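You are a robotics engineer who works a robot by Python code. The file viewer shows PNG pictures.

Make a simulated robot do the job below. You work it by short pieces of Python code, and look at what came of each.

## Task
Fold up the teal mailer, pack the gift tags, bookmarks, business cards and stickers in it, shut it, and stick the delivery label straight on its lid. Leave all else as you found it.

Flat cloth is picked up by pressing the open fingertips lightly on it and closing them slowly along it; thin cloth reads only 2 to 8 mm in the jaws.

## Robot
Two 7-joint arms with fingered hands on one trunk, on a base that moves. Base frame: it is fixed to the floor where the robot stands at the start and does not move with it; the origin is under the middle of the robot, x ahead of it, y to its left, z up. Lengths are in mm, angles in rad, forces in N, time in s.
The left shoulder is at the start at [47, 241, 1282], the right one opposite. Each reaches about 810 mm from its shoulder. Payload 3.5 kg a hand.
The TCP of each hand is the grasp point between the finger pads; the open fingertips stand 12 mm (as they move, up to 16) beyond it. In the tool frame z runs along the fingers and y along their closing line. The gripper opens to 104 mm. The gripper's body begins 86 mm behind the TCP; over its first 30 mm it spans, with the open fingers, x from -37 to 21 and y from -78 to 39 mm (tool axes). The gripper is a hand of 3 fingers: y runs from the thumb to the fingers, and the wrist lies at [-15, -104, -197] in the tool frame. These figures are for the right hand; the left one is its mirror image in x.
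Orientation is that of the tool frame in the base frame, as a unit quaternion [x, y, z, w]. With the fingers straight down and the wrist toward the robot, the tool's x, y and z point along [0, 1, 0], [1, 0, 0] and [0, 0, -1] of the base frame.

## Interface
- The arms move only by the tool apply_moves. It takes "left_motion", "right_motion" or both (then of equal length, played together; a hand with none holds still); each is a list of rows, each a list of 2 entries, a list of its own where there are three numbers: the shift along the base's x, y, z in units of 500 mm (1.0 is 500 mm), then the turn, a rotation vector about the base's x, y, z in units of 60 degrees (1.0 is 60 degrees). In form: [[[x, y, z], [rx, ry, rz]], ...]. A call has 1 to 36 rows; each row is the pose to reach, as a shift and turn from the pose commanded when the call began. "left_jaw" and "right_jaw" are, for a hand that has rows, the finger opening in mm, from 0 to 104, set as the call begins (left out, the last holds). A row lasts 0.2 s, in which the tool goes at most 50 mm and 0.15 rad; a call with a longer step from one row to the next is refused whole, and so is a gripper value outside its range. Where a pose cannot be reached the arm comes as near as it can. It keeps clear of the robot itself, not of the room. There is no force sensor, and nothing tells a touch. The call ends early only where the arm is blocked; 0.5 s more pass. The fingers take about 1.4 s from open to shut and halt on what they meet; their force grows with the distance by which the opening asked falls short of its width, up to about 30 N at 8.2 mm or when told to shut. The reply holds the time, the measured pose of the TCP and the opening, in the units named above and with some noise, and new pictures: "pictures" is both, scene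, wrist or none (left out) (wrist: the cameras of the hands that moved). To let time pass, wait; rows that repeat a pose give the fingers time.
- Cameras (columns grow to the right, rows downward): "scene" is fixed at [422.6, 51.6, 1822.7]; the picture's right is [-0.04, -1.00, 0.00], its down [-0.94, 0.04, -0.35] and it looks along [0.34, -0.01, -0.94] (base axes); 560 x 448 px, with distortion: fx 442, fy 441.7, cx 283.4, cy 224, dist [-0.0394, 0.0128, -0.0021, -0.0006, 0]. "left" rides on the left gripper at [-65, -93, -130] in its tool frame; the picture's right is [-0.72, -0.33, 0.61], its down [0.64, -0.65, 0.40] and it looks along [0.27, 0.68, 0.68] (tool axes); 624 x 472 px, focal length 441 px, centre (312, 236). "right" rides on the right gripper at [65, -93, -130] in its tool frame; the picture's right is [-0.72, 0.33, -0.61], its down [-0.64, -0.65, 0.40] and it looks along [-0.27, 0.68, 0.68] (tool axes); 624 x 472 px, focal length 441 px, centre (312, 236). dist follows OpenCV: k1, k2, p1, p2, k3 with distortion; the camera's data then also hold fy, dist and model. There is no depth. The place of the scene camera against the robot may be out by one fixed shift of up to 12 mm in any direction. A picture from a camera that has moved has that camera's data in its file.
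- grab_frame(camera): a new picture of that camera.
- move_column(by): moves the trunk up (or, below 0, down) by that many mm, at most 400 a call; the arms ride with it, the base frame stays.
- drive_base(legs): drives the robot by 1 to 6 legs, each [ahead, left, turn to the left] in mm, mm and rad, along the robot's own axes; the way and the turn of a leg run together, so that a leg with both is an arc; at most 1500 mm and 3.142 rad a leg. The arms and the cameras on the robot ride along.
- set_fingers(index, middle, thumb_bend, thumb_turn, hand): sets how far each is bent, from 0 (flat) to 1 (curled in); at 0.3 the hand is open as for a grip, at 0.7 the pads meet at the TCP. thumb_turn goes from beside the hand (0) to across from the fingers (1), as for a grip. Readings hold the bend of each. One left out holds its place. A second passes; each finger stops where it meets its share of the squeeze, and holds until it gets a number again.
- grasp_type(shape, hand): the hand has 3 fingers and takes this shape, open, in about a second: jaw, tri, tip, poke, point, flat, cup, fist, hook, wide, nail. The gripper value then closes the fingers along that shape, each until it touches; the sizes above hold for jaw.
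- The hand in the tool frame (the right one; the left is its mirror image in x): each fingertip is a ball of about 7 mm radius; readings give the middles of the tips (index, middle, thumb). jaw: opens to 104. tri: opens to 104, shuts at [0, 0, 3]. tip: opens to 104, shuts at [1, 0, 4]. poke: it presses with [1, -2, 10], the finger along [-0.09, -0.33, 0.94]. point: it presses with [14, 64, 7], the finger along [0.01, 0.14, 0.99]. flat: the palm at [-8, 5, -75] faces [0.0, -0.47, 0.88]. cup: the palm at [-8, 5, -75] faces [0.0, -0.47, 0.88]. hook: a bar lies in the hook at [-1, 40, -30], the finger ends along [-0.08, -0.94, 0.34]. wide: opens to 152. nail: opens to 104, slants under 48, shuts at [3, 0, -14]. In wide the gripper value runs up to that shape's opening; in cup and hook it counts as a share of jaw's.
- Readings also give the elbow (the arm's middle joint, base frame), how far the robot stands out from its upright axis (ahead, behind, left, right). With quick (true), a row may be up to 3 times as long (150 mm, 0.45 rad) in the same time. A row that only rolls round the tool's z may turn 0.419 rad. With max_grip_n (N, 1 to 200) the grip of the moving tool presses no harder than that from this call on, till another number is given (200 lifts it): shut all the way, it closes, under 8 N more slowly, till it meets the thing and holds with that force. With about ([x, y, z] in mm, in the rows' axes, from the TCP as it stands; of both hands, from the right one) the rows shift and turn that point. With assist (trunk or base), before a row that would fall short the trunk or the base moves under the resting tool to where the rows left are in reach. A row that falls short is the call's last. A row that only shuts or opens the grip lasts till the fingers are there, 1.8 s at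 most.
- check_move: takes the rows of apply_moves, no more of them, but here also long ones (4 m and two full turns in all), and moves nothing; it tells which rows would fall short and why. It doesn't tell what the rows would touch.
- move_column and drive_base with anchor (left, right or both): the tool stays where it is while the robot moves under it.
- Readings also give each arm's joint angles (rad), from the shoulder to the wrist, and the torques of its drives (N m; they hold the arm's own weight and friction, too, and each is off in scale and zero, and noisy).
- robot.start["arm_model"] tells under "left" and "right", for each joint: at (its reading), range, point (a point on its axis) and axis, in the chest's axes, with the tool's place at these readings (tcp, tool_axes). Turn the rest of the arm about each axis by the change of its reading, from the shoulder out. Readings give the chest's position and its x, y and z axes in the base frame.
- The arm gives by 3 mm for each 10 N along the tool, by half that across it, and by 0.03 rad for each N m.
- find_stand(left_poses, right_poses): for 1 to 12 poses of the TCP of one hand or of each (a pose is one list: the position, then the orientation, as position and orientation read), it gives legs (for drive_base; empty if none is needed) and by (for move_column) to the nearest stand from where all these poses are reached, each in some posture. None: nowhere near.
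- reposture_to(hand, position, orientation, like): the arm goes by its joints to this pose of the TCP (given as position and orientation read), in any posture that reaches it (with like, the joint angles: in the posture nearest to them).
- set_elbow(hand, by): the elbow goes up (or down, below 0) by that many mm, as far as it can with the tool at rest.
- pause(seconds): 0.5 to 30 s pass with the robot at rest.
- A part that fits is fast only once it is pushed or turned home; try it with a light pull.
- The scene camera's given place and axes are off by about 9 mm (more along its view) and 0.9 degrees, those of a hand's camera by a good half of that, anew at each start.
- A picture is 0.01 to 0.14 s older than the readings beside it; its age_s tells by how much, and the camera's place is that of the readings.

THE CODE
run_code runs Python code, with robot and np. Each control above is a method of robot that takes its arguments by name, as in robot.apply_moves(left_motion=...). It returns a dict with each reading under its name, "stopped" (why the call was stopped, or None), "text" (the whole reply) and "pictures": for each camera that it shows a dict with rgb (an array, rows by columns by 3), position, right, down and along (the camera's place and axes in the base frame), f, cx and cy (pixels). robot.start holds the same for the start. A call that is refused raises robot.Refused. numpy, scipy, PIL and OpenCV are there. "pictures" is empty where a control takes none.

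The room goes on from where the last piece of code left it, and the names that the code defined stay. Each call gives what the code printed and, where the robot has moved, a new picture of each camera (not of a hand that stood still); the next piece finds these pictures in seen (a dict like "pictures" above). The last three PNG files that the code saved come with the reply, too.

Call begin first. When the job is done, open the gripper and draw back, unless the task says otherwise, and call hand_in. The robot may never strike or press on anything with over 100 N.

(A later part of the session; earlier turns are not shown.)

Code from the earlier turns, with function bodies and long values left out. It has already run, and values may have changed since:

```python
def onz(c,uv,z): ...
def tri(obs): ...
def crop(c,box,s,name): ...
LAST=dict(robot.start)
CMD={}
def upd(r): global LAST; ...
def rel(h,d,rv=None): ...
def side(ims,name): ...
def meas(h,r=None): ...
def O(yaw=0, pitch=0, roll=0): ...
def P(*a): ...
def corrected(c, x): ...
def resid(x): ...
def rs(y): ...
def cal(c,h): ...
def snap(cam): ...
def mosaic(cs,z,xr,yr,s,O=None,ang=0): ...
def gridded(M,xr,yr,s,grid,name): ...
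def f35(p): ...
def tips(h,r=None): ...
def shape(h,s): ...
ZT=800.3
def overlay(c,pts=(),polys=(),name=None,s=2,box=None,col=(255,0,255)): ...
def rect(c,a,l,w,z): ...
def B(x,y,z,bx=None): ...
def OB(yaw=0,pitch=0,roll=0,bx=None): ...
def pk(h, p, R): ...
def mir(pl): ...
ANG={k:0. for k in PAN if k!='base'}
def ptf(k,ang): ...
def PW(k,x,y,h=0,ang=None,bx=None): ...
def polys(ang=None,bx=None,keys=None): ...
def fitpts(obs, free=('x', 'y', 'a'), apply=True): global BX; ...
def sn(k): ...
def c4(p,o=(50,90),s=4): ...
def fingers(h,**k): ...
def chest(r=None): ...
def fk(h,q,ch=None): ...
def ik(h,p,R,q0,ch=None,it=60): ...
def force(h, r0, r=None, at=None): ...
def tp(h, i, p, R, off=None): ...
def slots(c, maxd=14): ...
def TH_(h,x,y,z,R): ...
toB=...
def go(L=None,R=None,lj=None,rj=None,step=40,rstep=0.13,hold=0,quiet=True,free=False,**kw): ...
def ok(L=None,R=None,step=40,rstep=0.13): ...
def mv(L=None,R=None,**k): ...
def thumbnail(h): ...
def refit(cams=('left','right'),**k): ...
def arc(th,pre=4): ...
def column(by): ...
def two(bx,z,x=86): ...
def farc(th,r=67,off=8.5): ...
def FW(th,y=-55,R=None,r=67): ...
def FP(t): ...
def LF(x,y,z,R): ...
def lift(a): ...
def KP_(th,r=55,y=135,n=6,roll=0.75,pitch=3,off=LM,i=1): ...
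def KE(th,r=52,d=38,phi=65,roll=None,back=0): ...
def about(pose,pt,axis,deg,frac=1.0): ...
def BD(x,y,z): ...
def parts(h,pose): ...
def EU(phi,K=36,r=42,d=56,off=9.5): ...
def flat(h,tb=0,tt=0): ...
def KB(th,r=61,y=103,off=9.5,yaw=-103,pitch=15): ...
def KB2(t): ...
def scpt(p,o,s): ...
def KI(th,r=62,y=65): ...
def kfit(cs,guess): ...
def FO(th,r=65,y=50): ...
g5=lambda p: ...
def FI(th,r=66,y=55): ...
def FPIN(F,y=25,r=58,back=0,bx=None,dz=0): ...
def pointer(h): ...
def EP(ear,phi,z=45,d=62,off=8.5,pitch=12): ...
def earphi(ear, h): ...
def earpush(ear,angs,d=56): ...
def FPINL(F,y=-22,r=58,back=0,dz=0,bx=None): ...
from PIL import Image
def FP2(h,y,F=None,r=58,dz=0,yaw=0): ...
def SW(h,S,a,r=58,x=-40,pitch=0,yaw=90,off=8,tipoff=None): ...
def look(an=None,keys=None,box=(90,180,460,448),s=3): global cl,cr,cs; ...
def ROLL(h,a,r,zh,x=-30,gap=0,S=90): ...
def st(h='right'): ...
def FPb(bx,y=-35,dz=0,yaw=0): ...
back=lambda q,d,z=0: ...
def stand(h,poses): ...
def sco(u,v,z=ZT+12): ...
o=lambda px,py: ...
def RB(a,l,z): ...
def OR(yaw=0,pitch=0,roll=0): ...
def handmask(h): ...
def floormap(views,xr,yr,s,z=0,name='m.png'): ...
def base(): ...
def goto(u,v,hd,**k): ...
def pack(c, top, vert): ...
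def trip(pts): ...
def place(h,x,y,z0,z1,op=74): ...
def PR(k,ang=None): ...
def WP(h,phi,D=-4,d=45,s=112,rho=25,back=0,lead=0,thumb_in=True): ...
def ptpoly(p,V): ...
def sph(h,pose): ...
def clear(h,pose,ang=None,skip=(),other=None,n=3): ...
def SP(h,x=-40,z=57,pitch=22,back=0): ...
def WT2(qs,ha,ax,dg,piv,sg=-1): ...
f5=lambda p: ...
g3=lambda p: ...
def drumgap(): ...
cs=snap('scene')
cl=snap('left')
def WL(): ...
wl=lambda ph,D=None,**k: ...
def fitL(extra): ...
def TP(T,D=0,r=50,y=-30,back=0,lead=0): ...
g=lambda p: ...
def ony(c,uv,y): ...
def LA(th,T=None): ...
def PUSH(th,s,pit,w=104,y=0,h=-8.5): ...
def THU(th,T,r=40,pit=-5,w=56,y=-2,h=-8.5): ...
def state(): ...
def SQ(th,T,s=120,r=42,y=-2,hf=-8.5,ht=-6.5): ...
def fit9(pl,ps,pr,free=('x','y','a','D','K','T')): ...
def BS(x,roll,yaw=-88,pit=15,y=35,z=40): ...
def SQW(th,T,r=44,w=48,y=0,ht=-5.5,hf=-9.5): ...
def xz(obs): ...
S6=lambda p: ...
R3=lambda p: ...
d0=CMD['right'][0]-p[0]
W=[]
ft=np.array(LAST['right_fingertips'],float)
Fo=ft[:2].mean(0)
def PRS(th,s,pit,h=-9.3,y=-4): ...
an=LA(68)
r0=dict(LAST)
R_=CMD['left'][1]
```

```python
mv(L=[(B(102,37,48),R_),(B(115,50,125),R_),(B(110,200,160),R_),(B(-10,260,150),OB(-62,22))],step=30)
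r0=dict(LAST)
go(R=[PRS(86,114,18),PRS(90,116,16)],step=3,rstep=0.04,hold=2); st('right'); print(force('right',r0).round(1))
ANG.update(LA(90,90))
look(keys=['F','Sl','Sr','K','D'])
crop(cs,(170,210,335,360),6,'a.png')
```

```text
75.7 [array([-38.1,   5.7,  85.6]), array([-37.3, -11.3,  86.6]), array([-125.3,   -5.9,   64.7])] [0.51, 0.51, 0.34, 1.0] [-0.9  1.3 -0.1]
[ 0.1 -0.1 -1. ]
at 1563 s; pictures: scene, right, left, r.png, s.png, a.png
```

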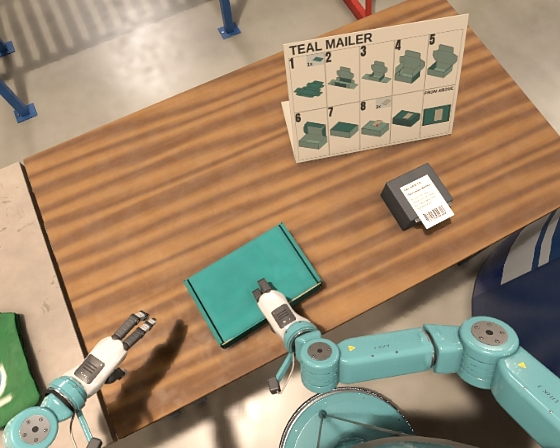

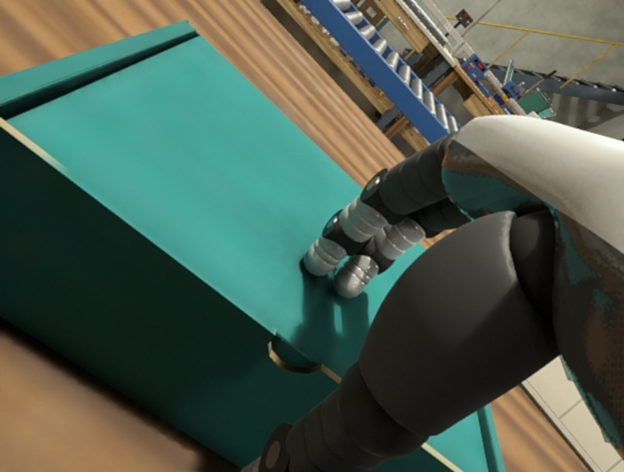

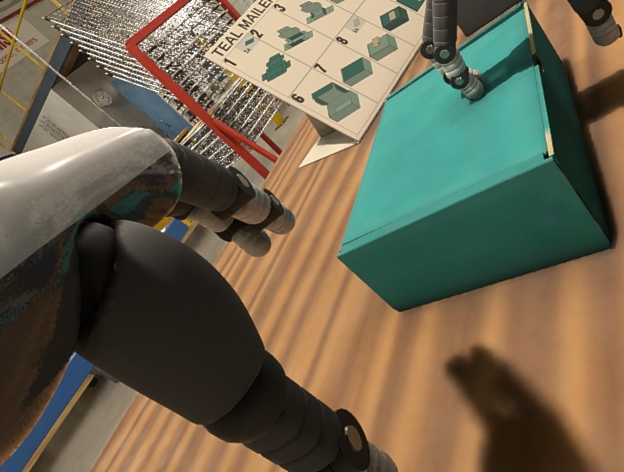

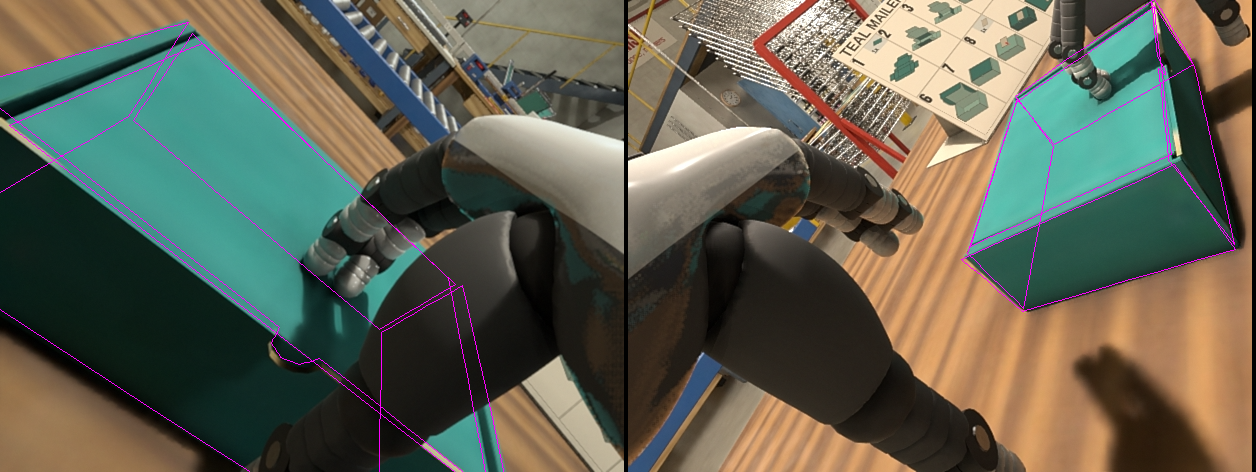

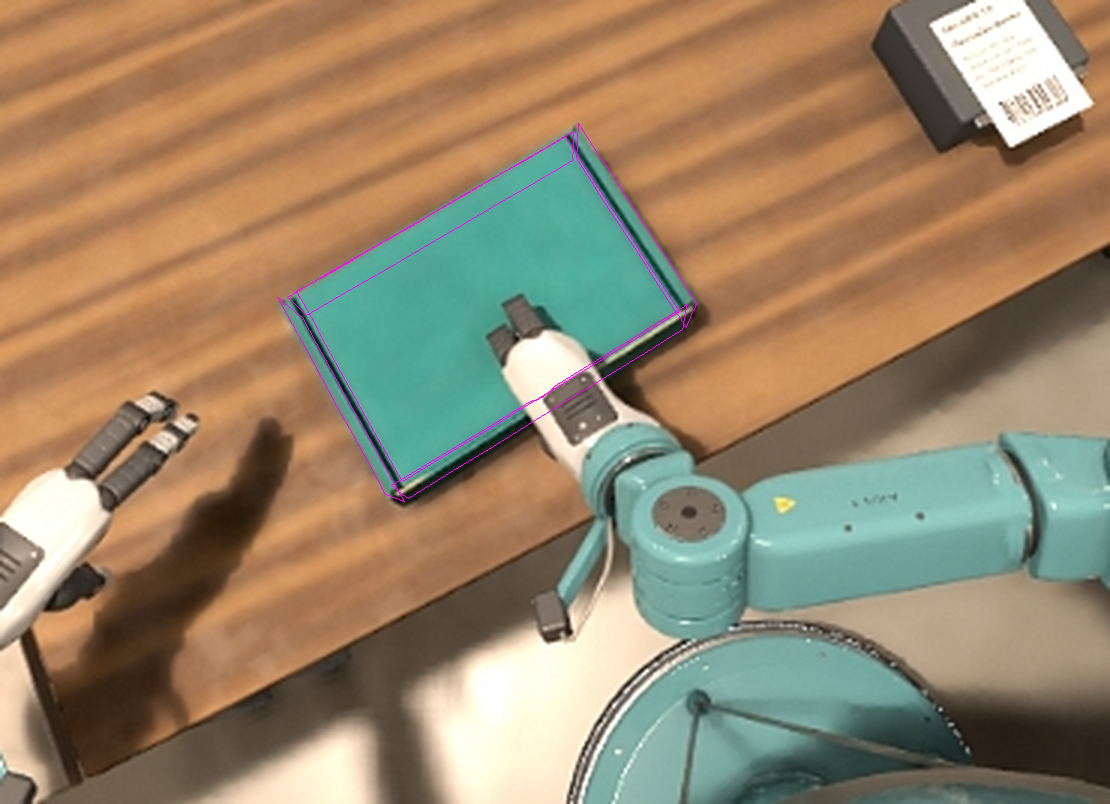

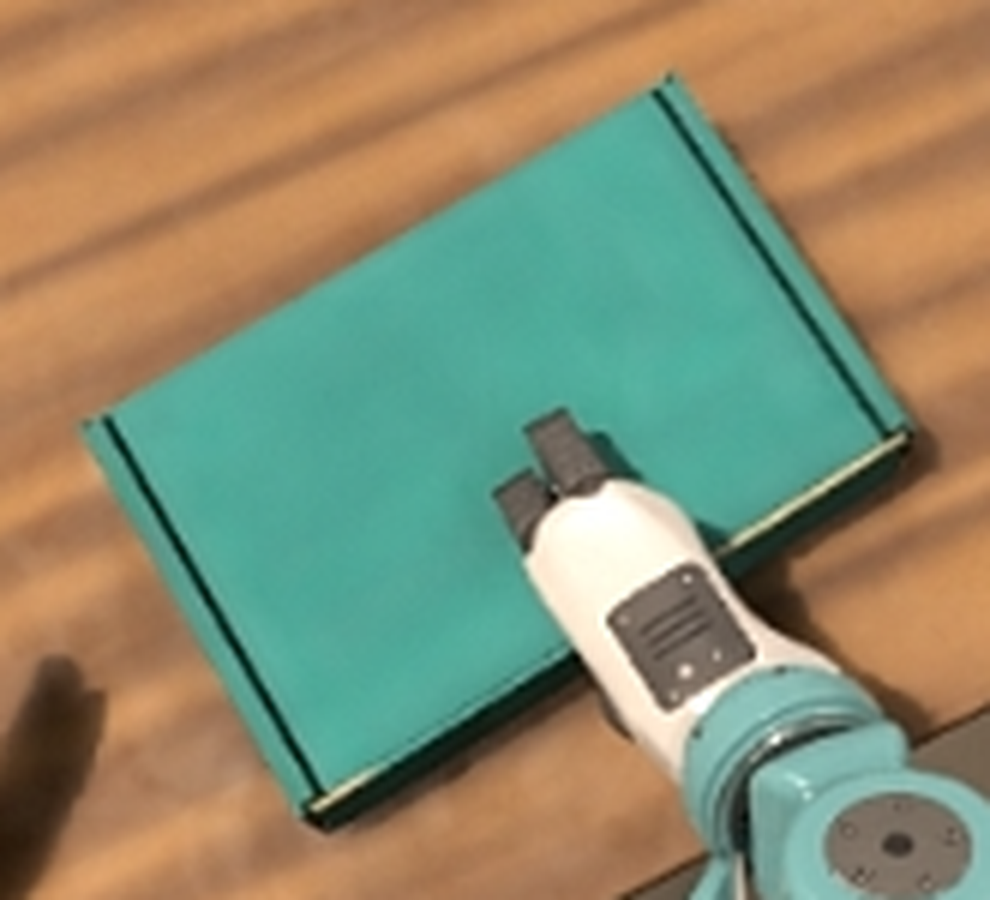

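```python
r0=dict(LAST)
go(R=[rel('right',(0,0,-2.5))],hold=3); st('right'); print(force('right',r0).round(1))
c1=snap('left')
go(R=[rel('right',(0,0,12))],step=4); go(R=[rel('right',(0,0,50))]); 
upd(robot.pause(seconds=3))
look(keys=['F','Sl','Sr','K','D'])
crop(c1,(320,0,624,320),2,'a.png'); crop(cl,(320,0,624,320),2,'b.png'); side([Image.open('a.png'),Image.open('b.png')],'a.png')
```

```text
75.2 [array([-36.1,   6.1,  84.5]), array([-35.4, -10.9,  85.5]), array([-123.3,   -5.5,   63.4])] [0.51, 0.51, 0.34, 1.0] [1.  1.8 1.2]
[-0.3 -0.6  2.2]
at 1571 s; pictures: scene, right, s.png, b.png, a.png
```

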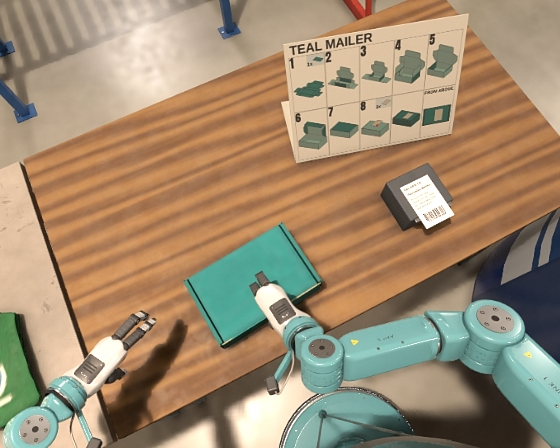

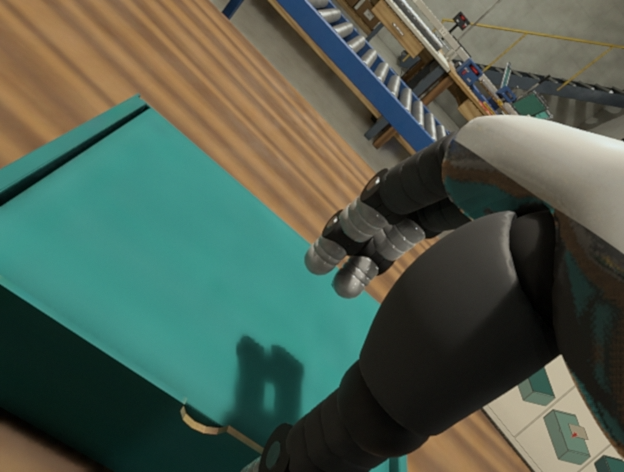

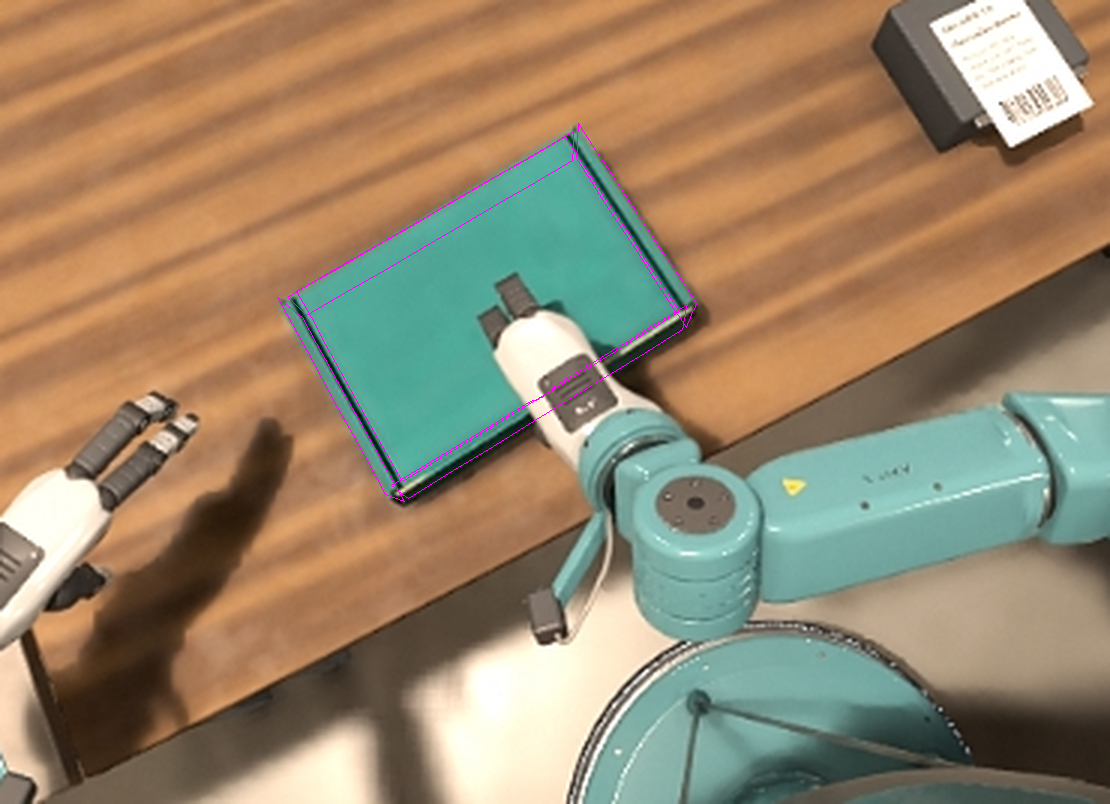

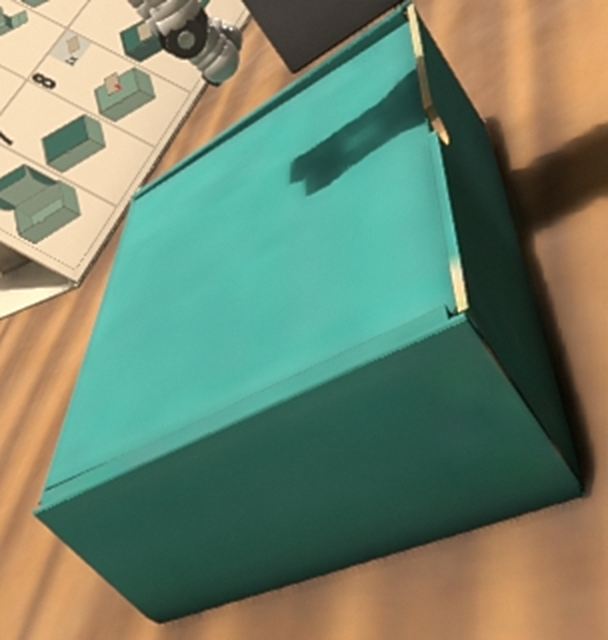

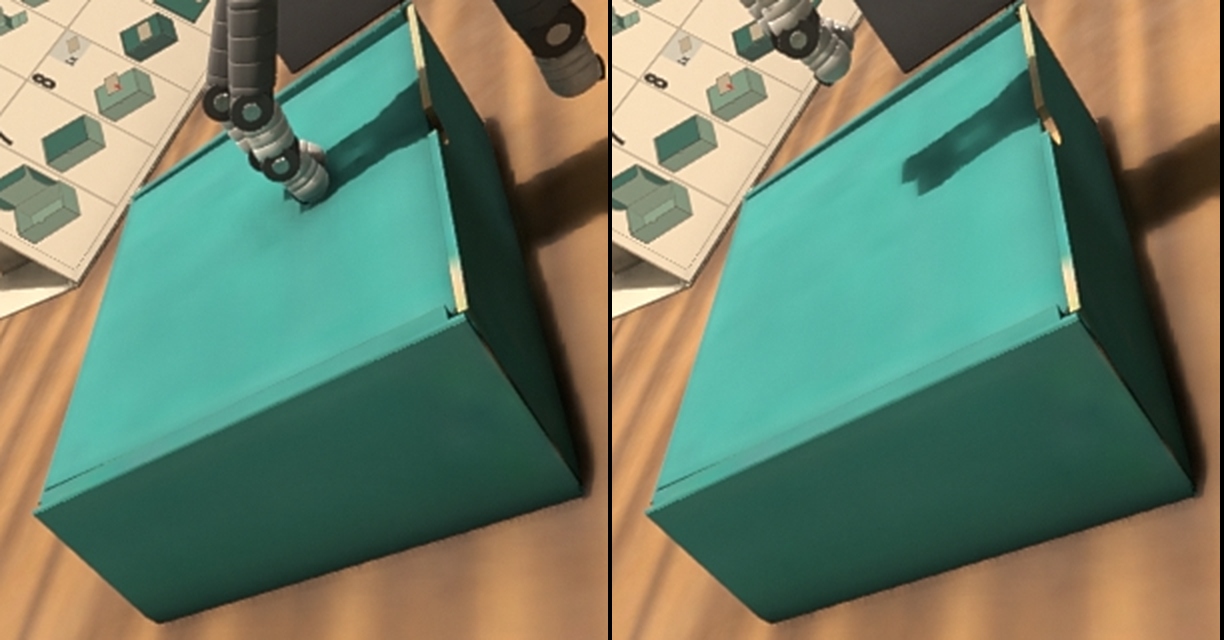

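```python
v1=(P(520,-660,ZT+190),O(0,10))
mv(R=[(B(-60,-100,190),OB(0,16)),v1],rj=30)
print(drumgap(),LAST['right_joint angles'])
c1=snap('right'); cs=snap('scene')
crop(c1,(0,0,624,472),2,'a.png'); crop(cs,(370,150,470,245),9,'b.png')
```

```text
(127, 1176) [1.276, 1.096, -1.271, 1.794, 1.065, -0.778, 0.438]
at 1577 s; pictures: scene, right, a.png, b.png
```

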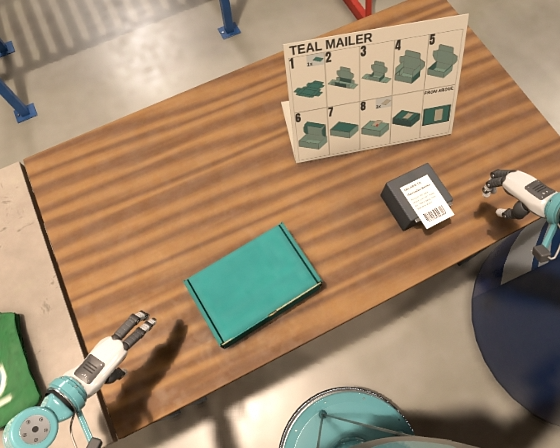

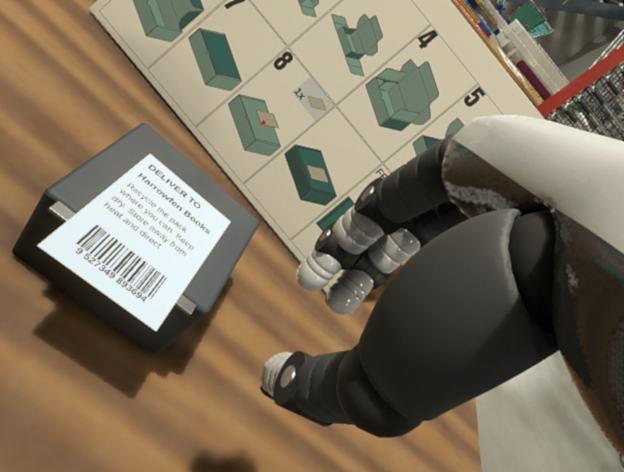

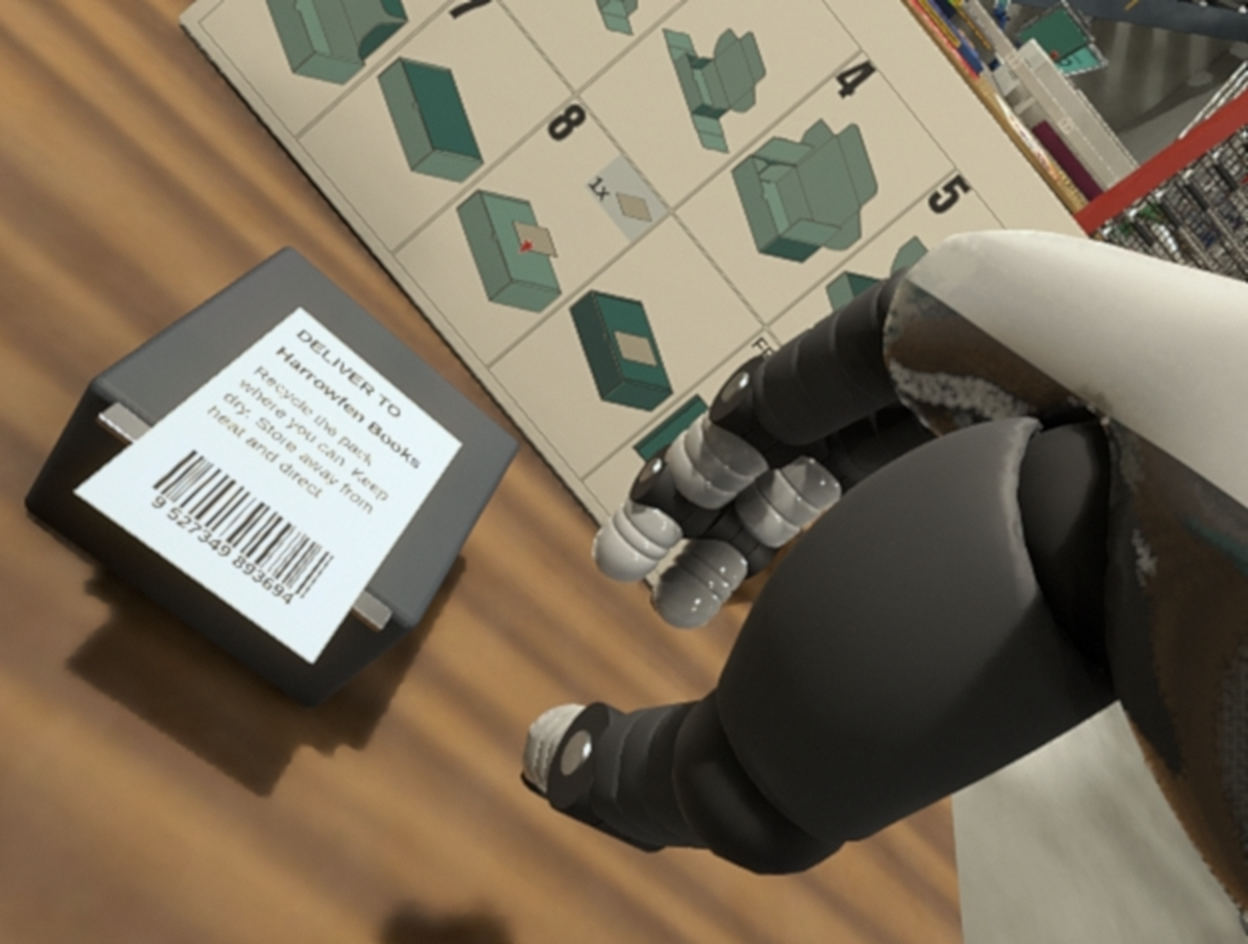

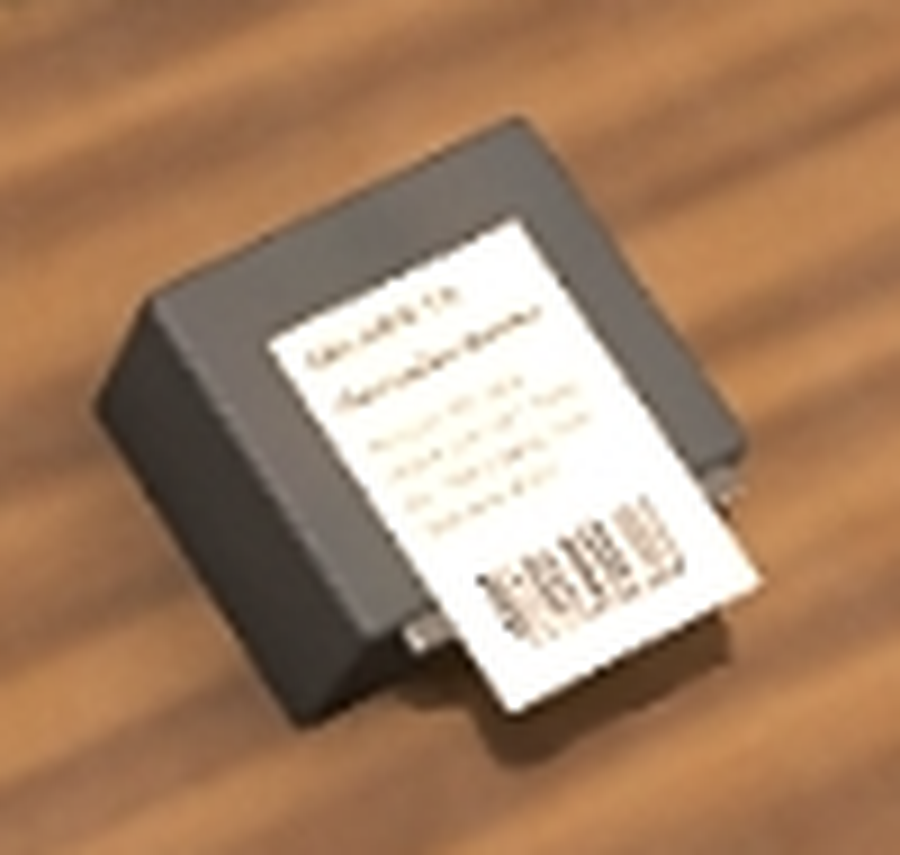

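```python
A2=lambda p:(c1,scpt(p,(0,0),2)); S9=lambda p:(cs,scpt(p,(370,150),9))
LC=[]
for a,b in [((300,309),(267,344)),((462,443),(516,218)),((313,662),(763,580)),((75,492),(511,712)),((290,246),(152,298)),((520,443),(520,115)),((412,627),(748,445)),((92,380),(362,640))]:
    X,r=tri([A2(a),S9(b)]); LC.append(X); print((X-P(0,0,ZT)).round(1),r)
mv(R=[(P(590,-720,ZT+190),O(10,5))])
print(drumgap())
c2=snap('right'); crop(c2,(0,0,624,472),2,'a.png')
```

```text
[ 664.6 -558.2   79.5] [0.6, 0.6]
[ 664.1 -633.9   81.6] [1.9, 1.9]
[ 548.7 -632.1   85.6] [1.1, 1.1]
[ 549.6 -557.7   82.5] [0.0, 0.0]
[ 689.7 -538.5   78.7] [0.8, 0.8]
[ 690.3 -653.7   79. ] [1.5, 1.5]
[ 582.4 -652.7   80.2] [1.3, 1.3]
[ 584.2 -536.6   78.2] [0.1, 0.1]
(167, 1175)
at 1580 s; pictures: scene, right, a.png
```

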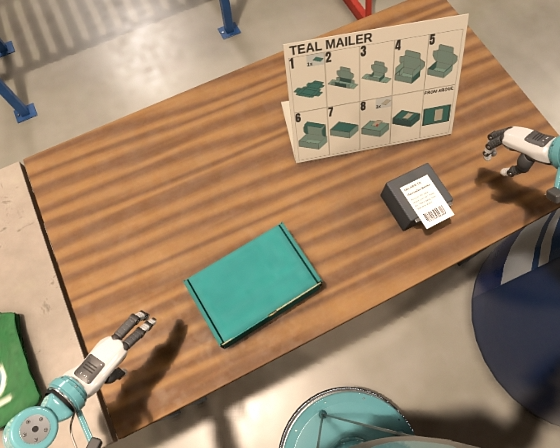

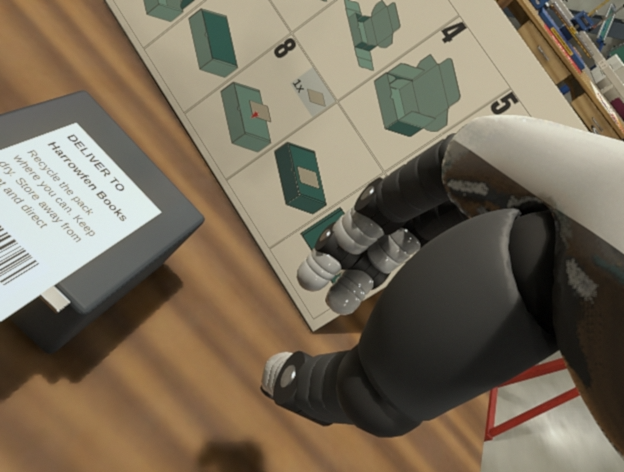

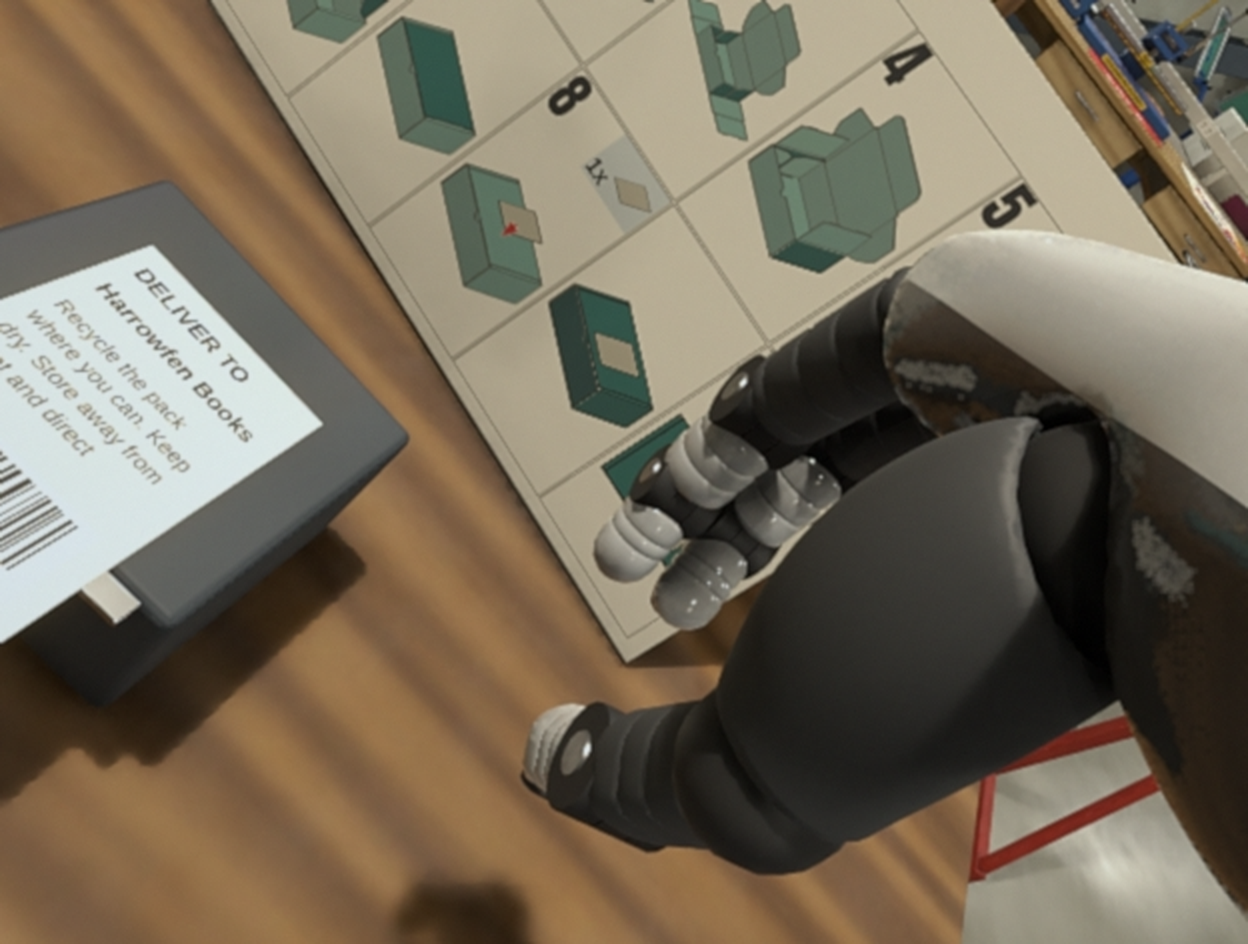

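```python
print([ (onz(*A2(p),ZT+79)-P(0,0,ZT)).round(1) for p in [(99,418),(380,630)]])
print([ (tri([A2(a),(c2,scpt(b,(0,0),2))])[0]-P(0,0,ZT)).round(1) for a,b in [((300,309),(153,246)),((462,443),(322,425)),((380,630),(114,624)),((520,443),(409,438))]])
mv(R=[(P(490,-630,ZT+180),O(0,45))]); print(drumgap(),LAST['right_joint angles'])
pre=(P(510,-595.5,ZT+110),O(-0.7,70))
mv(R=[pre]); print(drumgap(),LAST['right_joint angles'])
print(ok(R=[(P(520,-595.5,ZT+85),O(-0.7,80)),(P(558,-595.5,ZT+85),O(-0.7,80))]))
```

```text
[array([ 574.8, -546.1,   79. ]), array([ 574.2, -643.7,   79. ])]
[array([ 667.3, -557.1,   76.8]), array([ 666.1, -633. ,   78.1]), array([ 576.4, -644.4,   76. ]), array([ 692. , -653.4,   76. ])]
(172, 1071) [0.176, 1.049, -0.435, 2.054, -0.234, -0.283, 1.21]
(364, 935) [0.014, 0.192, 0.035, 1.566, -0.581, 0.545, 0.812]
True
at 1586 s; pictures: scene, right
```

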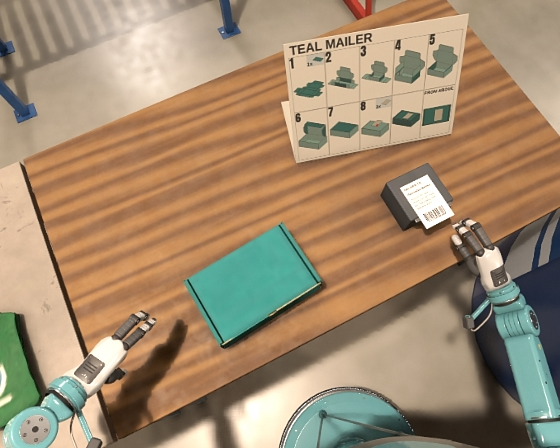

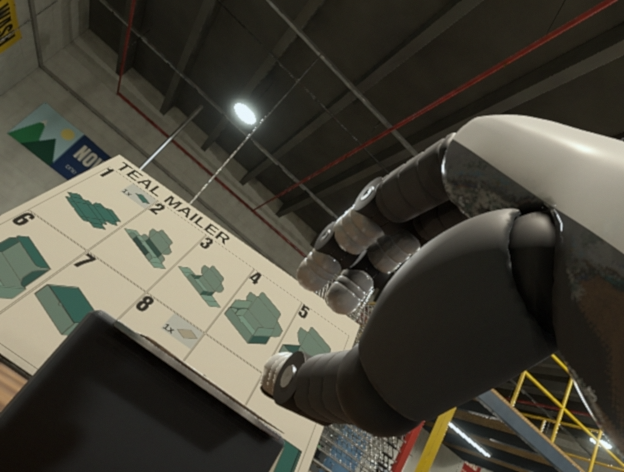

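```python
c3=snap('right')
LB=lambda z:[P(664.5,-558,ZT+z),P(664,-633,ZT+z),P(548.7,-632.3,ZT+z),P(549.4,-557.5,ZT+z),P(664.5,-558,ZT+z)]
I1=overlay(c3,polys=[LB(80)],s=3,box=(60,270,400,472)); crop(c3,(60,270,400,472),3,'a.png')
mv(R=[(P(525,-595.5,ZT+84),O(-0.7,80))],step=15); st('right'); print(meas('right')[0]-P(0,0,ZT),drumgap())
c4=snap('right')
I2=overlay(c4,polys=[LB(80)],s=3,box=(60,200,400,472)); crop(c4,(60,200,400,472),3,'b.png')
Image.fromarray(np.vstack([np.array(I1),np.array(I2)])).save('c.png')
```

```text
29.4 [array([-125.4, -425.1,  104.8]), array([-127.2, -441.8,  105.7]), array([-133.8, -430.1,   61.2])] [0.58, 0.59, 0.58, 1.0] [1.  0.7 0.3]
[ 525.99 -594.76   84.3 ] (377, 932)
at 1590 s; pictures: scene, right, a.png, b.png, c.png
```

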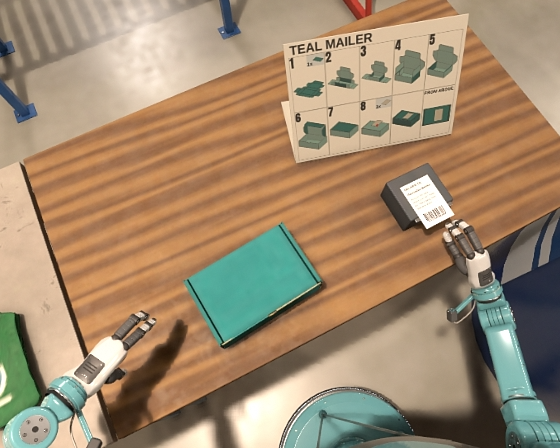

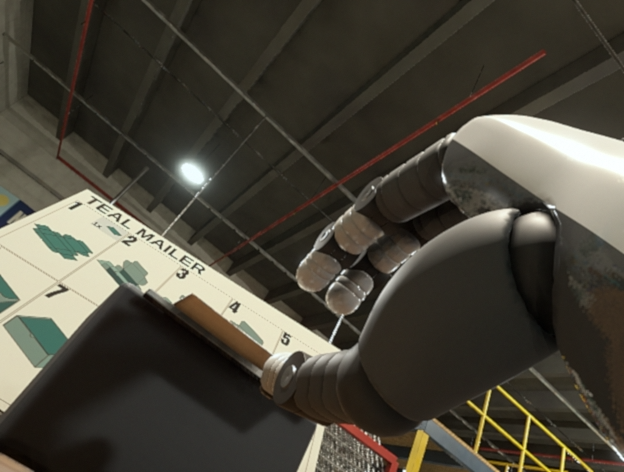

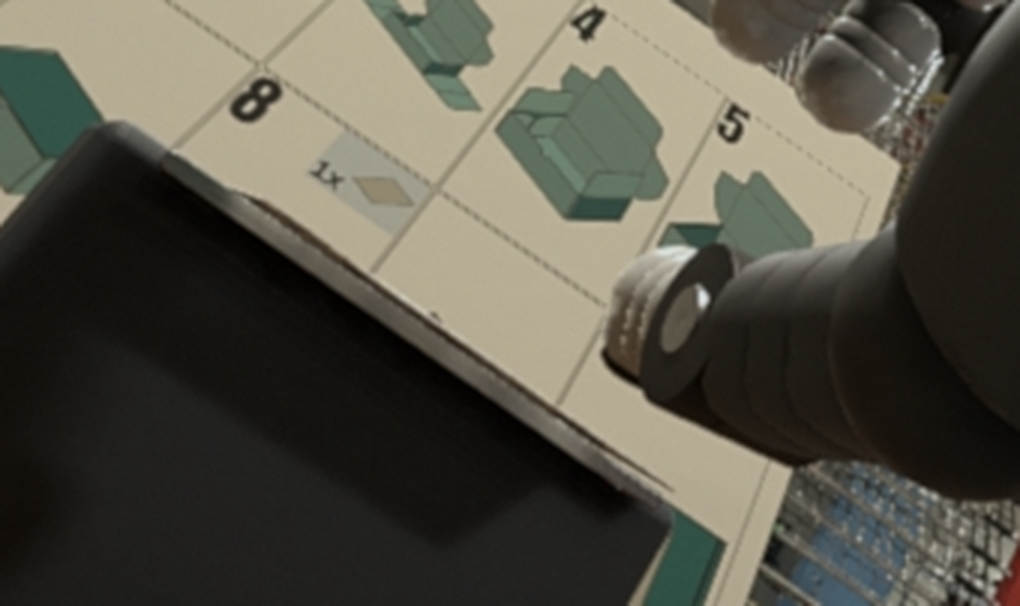

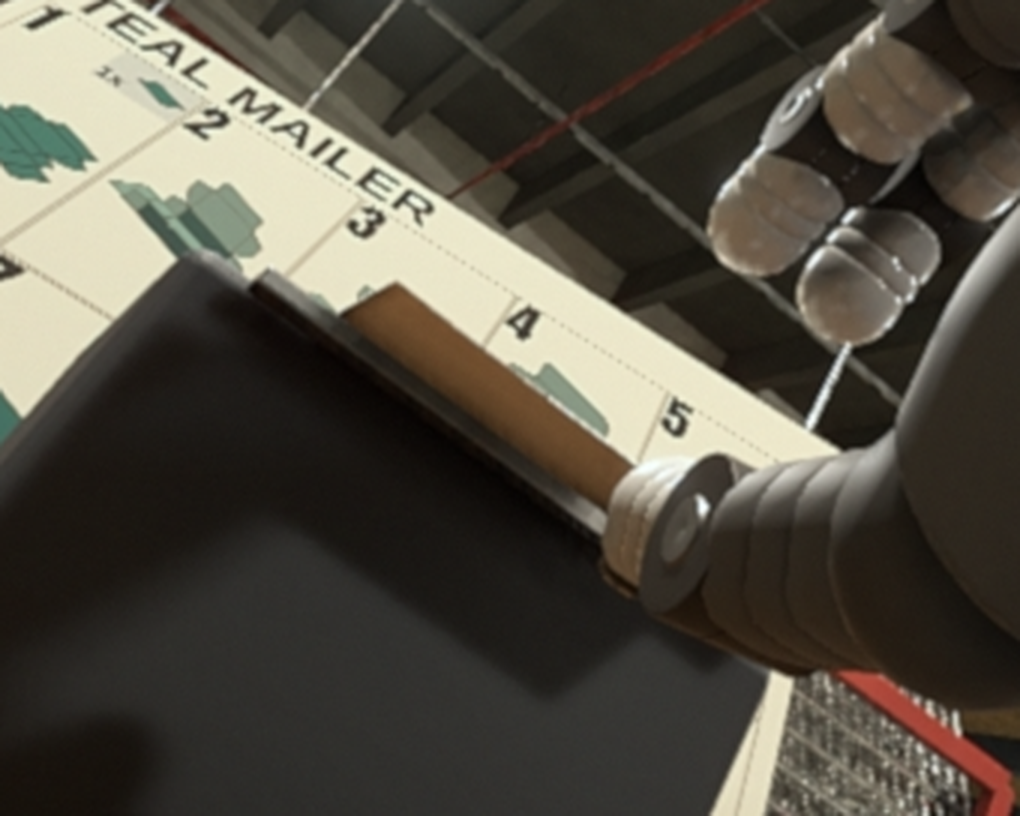

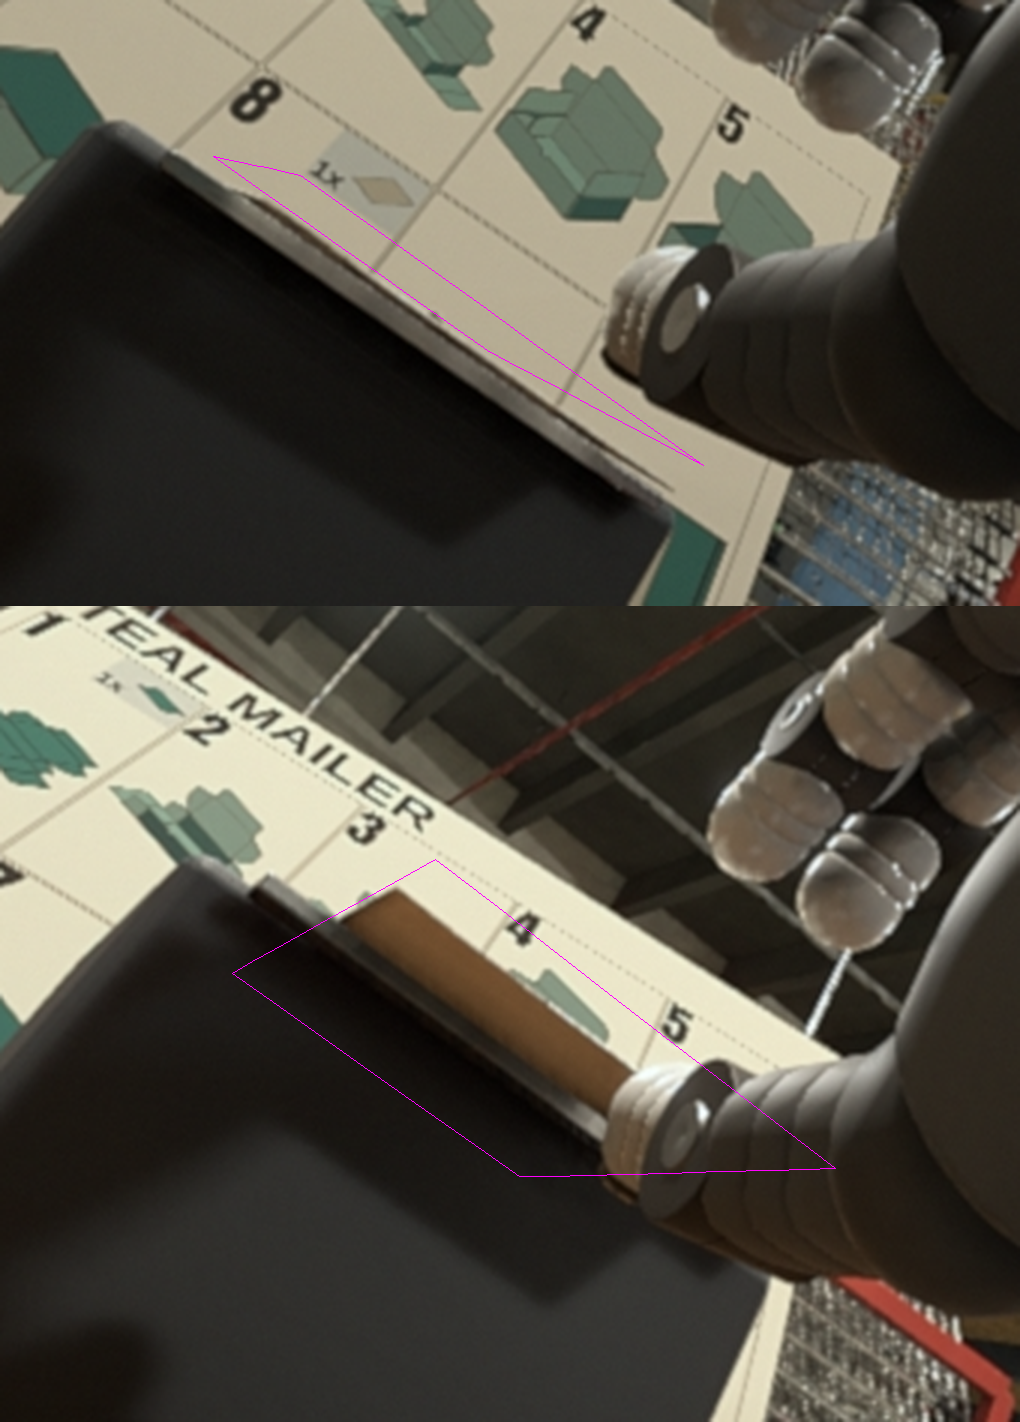

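```python
C3=lambda p:(c3,scpt(p,(60,270),3)); C4=lambda p:(c4,scpt(p,(60,200),3))
for nm,o in [('near-left',[A2((75,492)),C4((395,283)),C3((255,196))]),('near-right',[A2((313,662)),C3((674,490))]),('bar left',[A2((99,418)),C4((268,270)),C3((170,150))]),('printer nl',[A2((92,380)),C4((190,252)),C3((108,122))])]:
    X,r=tri(o); print(nm,(X-P(0,0,ZT)).round(1),r)
# check hand-camera vs fingertips
overlay(c4,pts=list(tips('right')),s=3,box=(220,220,440,420),name='a.png')
```

```text
near-left [ 554.6 -555.9   75. ] [0.4, 0.5, 0.8]
near-right [ 554.6 -633.1   75. ] [0.2, 0.2]
bar left [ 578.8 -544.5   73.9] [0.4, 0.1, 0.3]
printer nl [ 589.  -534.9   72.3] [0.1, 0.2, 0.1]
at 1590 s; pictures: a.png
```

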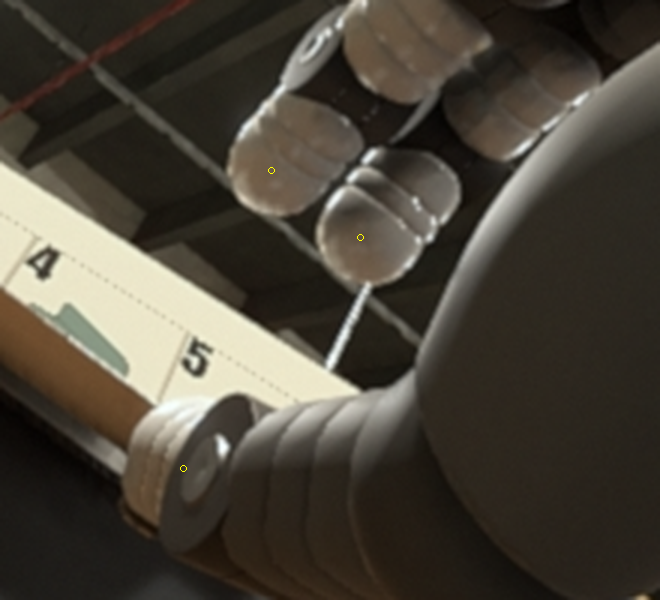

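```python
G=(P(563,-594.5,ZT+76.5),O(-0.3,81))
mv(R=[(P(535,-594.5,ZT+76.5),G[1])],step=8)
go(R=[G],step=6,hold=2); print(meas('right')[0]-P(0,0,ZT),[(t-P(0,0,ZT)).round(1) for t in tips('right')])
c5=snap('right')
go(rj=12,hold=2,max_grip_n=8)
c6=snap('right')
go(rj=0,hold=6,max_grip_n=8); print(LAST['right_grip_width'],meas('right')[0]-P(0,0,ZT),[(t-P(0,0,ZT)).round(1) for t in tips('right')])
c7=snap('right'); cs=snap('scene')
ims=[Image.fromarray(c['rgb']).crop((150,200,400,440)).resize((500,480),Image.LANCZOS) for c in (c5,c6,c7)]
side(ims,'a.png'); crop(cs,(370,150,490,270),7,'b.png')
```

```text
[ 563.   -596.04   76.  ] [array([ 570.4, -590.1,   96.6]), array([ 569.9, -606.9,   97.4]), array([ 562.9, -595.7,   52.9])]
0.0 [ 563.05 -596.17   76.1 ] [array([ 567.8, -590. ,   79.7]), array([ 569. , -607.1,   80. ]), array([ 564.8, -596.8,   69.2])]
at 1598 s; pictures: scene, right, a.png, b.png
```

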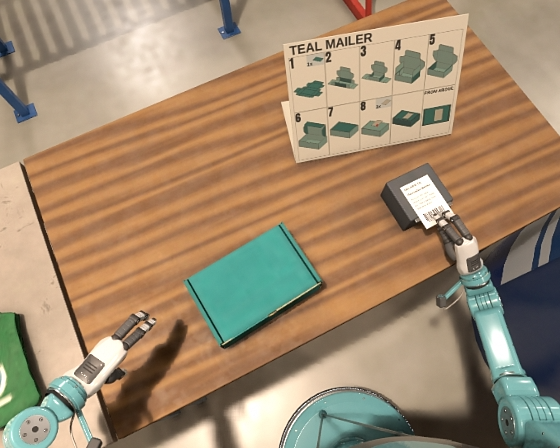

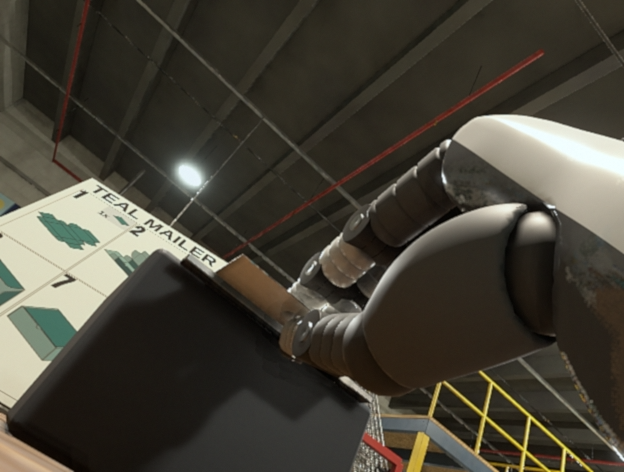

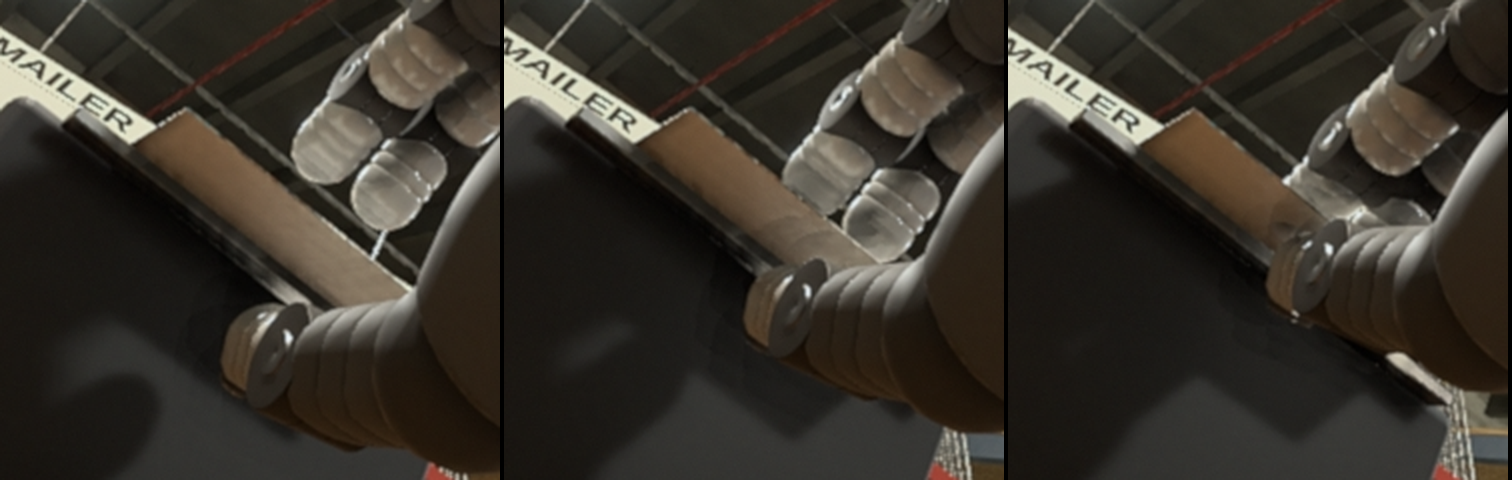

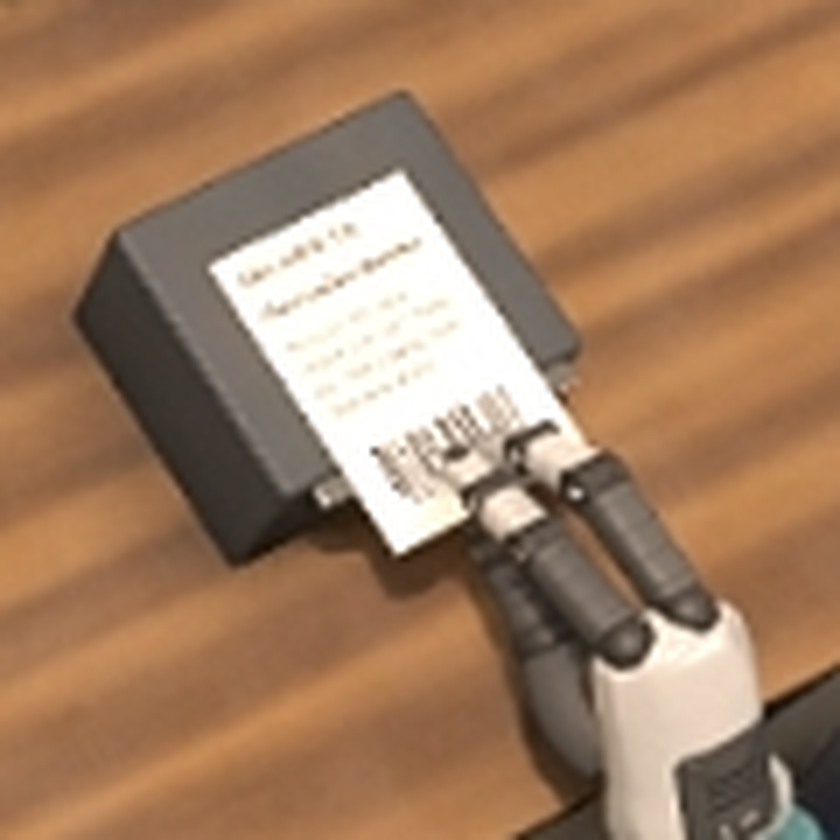

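```python
r0=dict(LAST)
go(R=[rel('right',(-3,0,12))],step=2.5,hold=2); print(LAST['right_grip_width'],meas('right')[0]-P(0,0,ZT),force('right',r0).round(1))
c8=snap('right'); cs=snap('scene'); crop(cs,(370,150,490,270),7,'b.png'); crop(c8,(80,180,400,440),3,'a.png')
```

```text
0.0 [ 559.11 -594.92   88.1 ] [ 0.1  0.4 -1.2]
at 1602 s; pictures: scene, right, b.png, a.png
```

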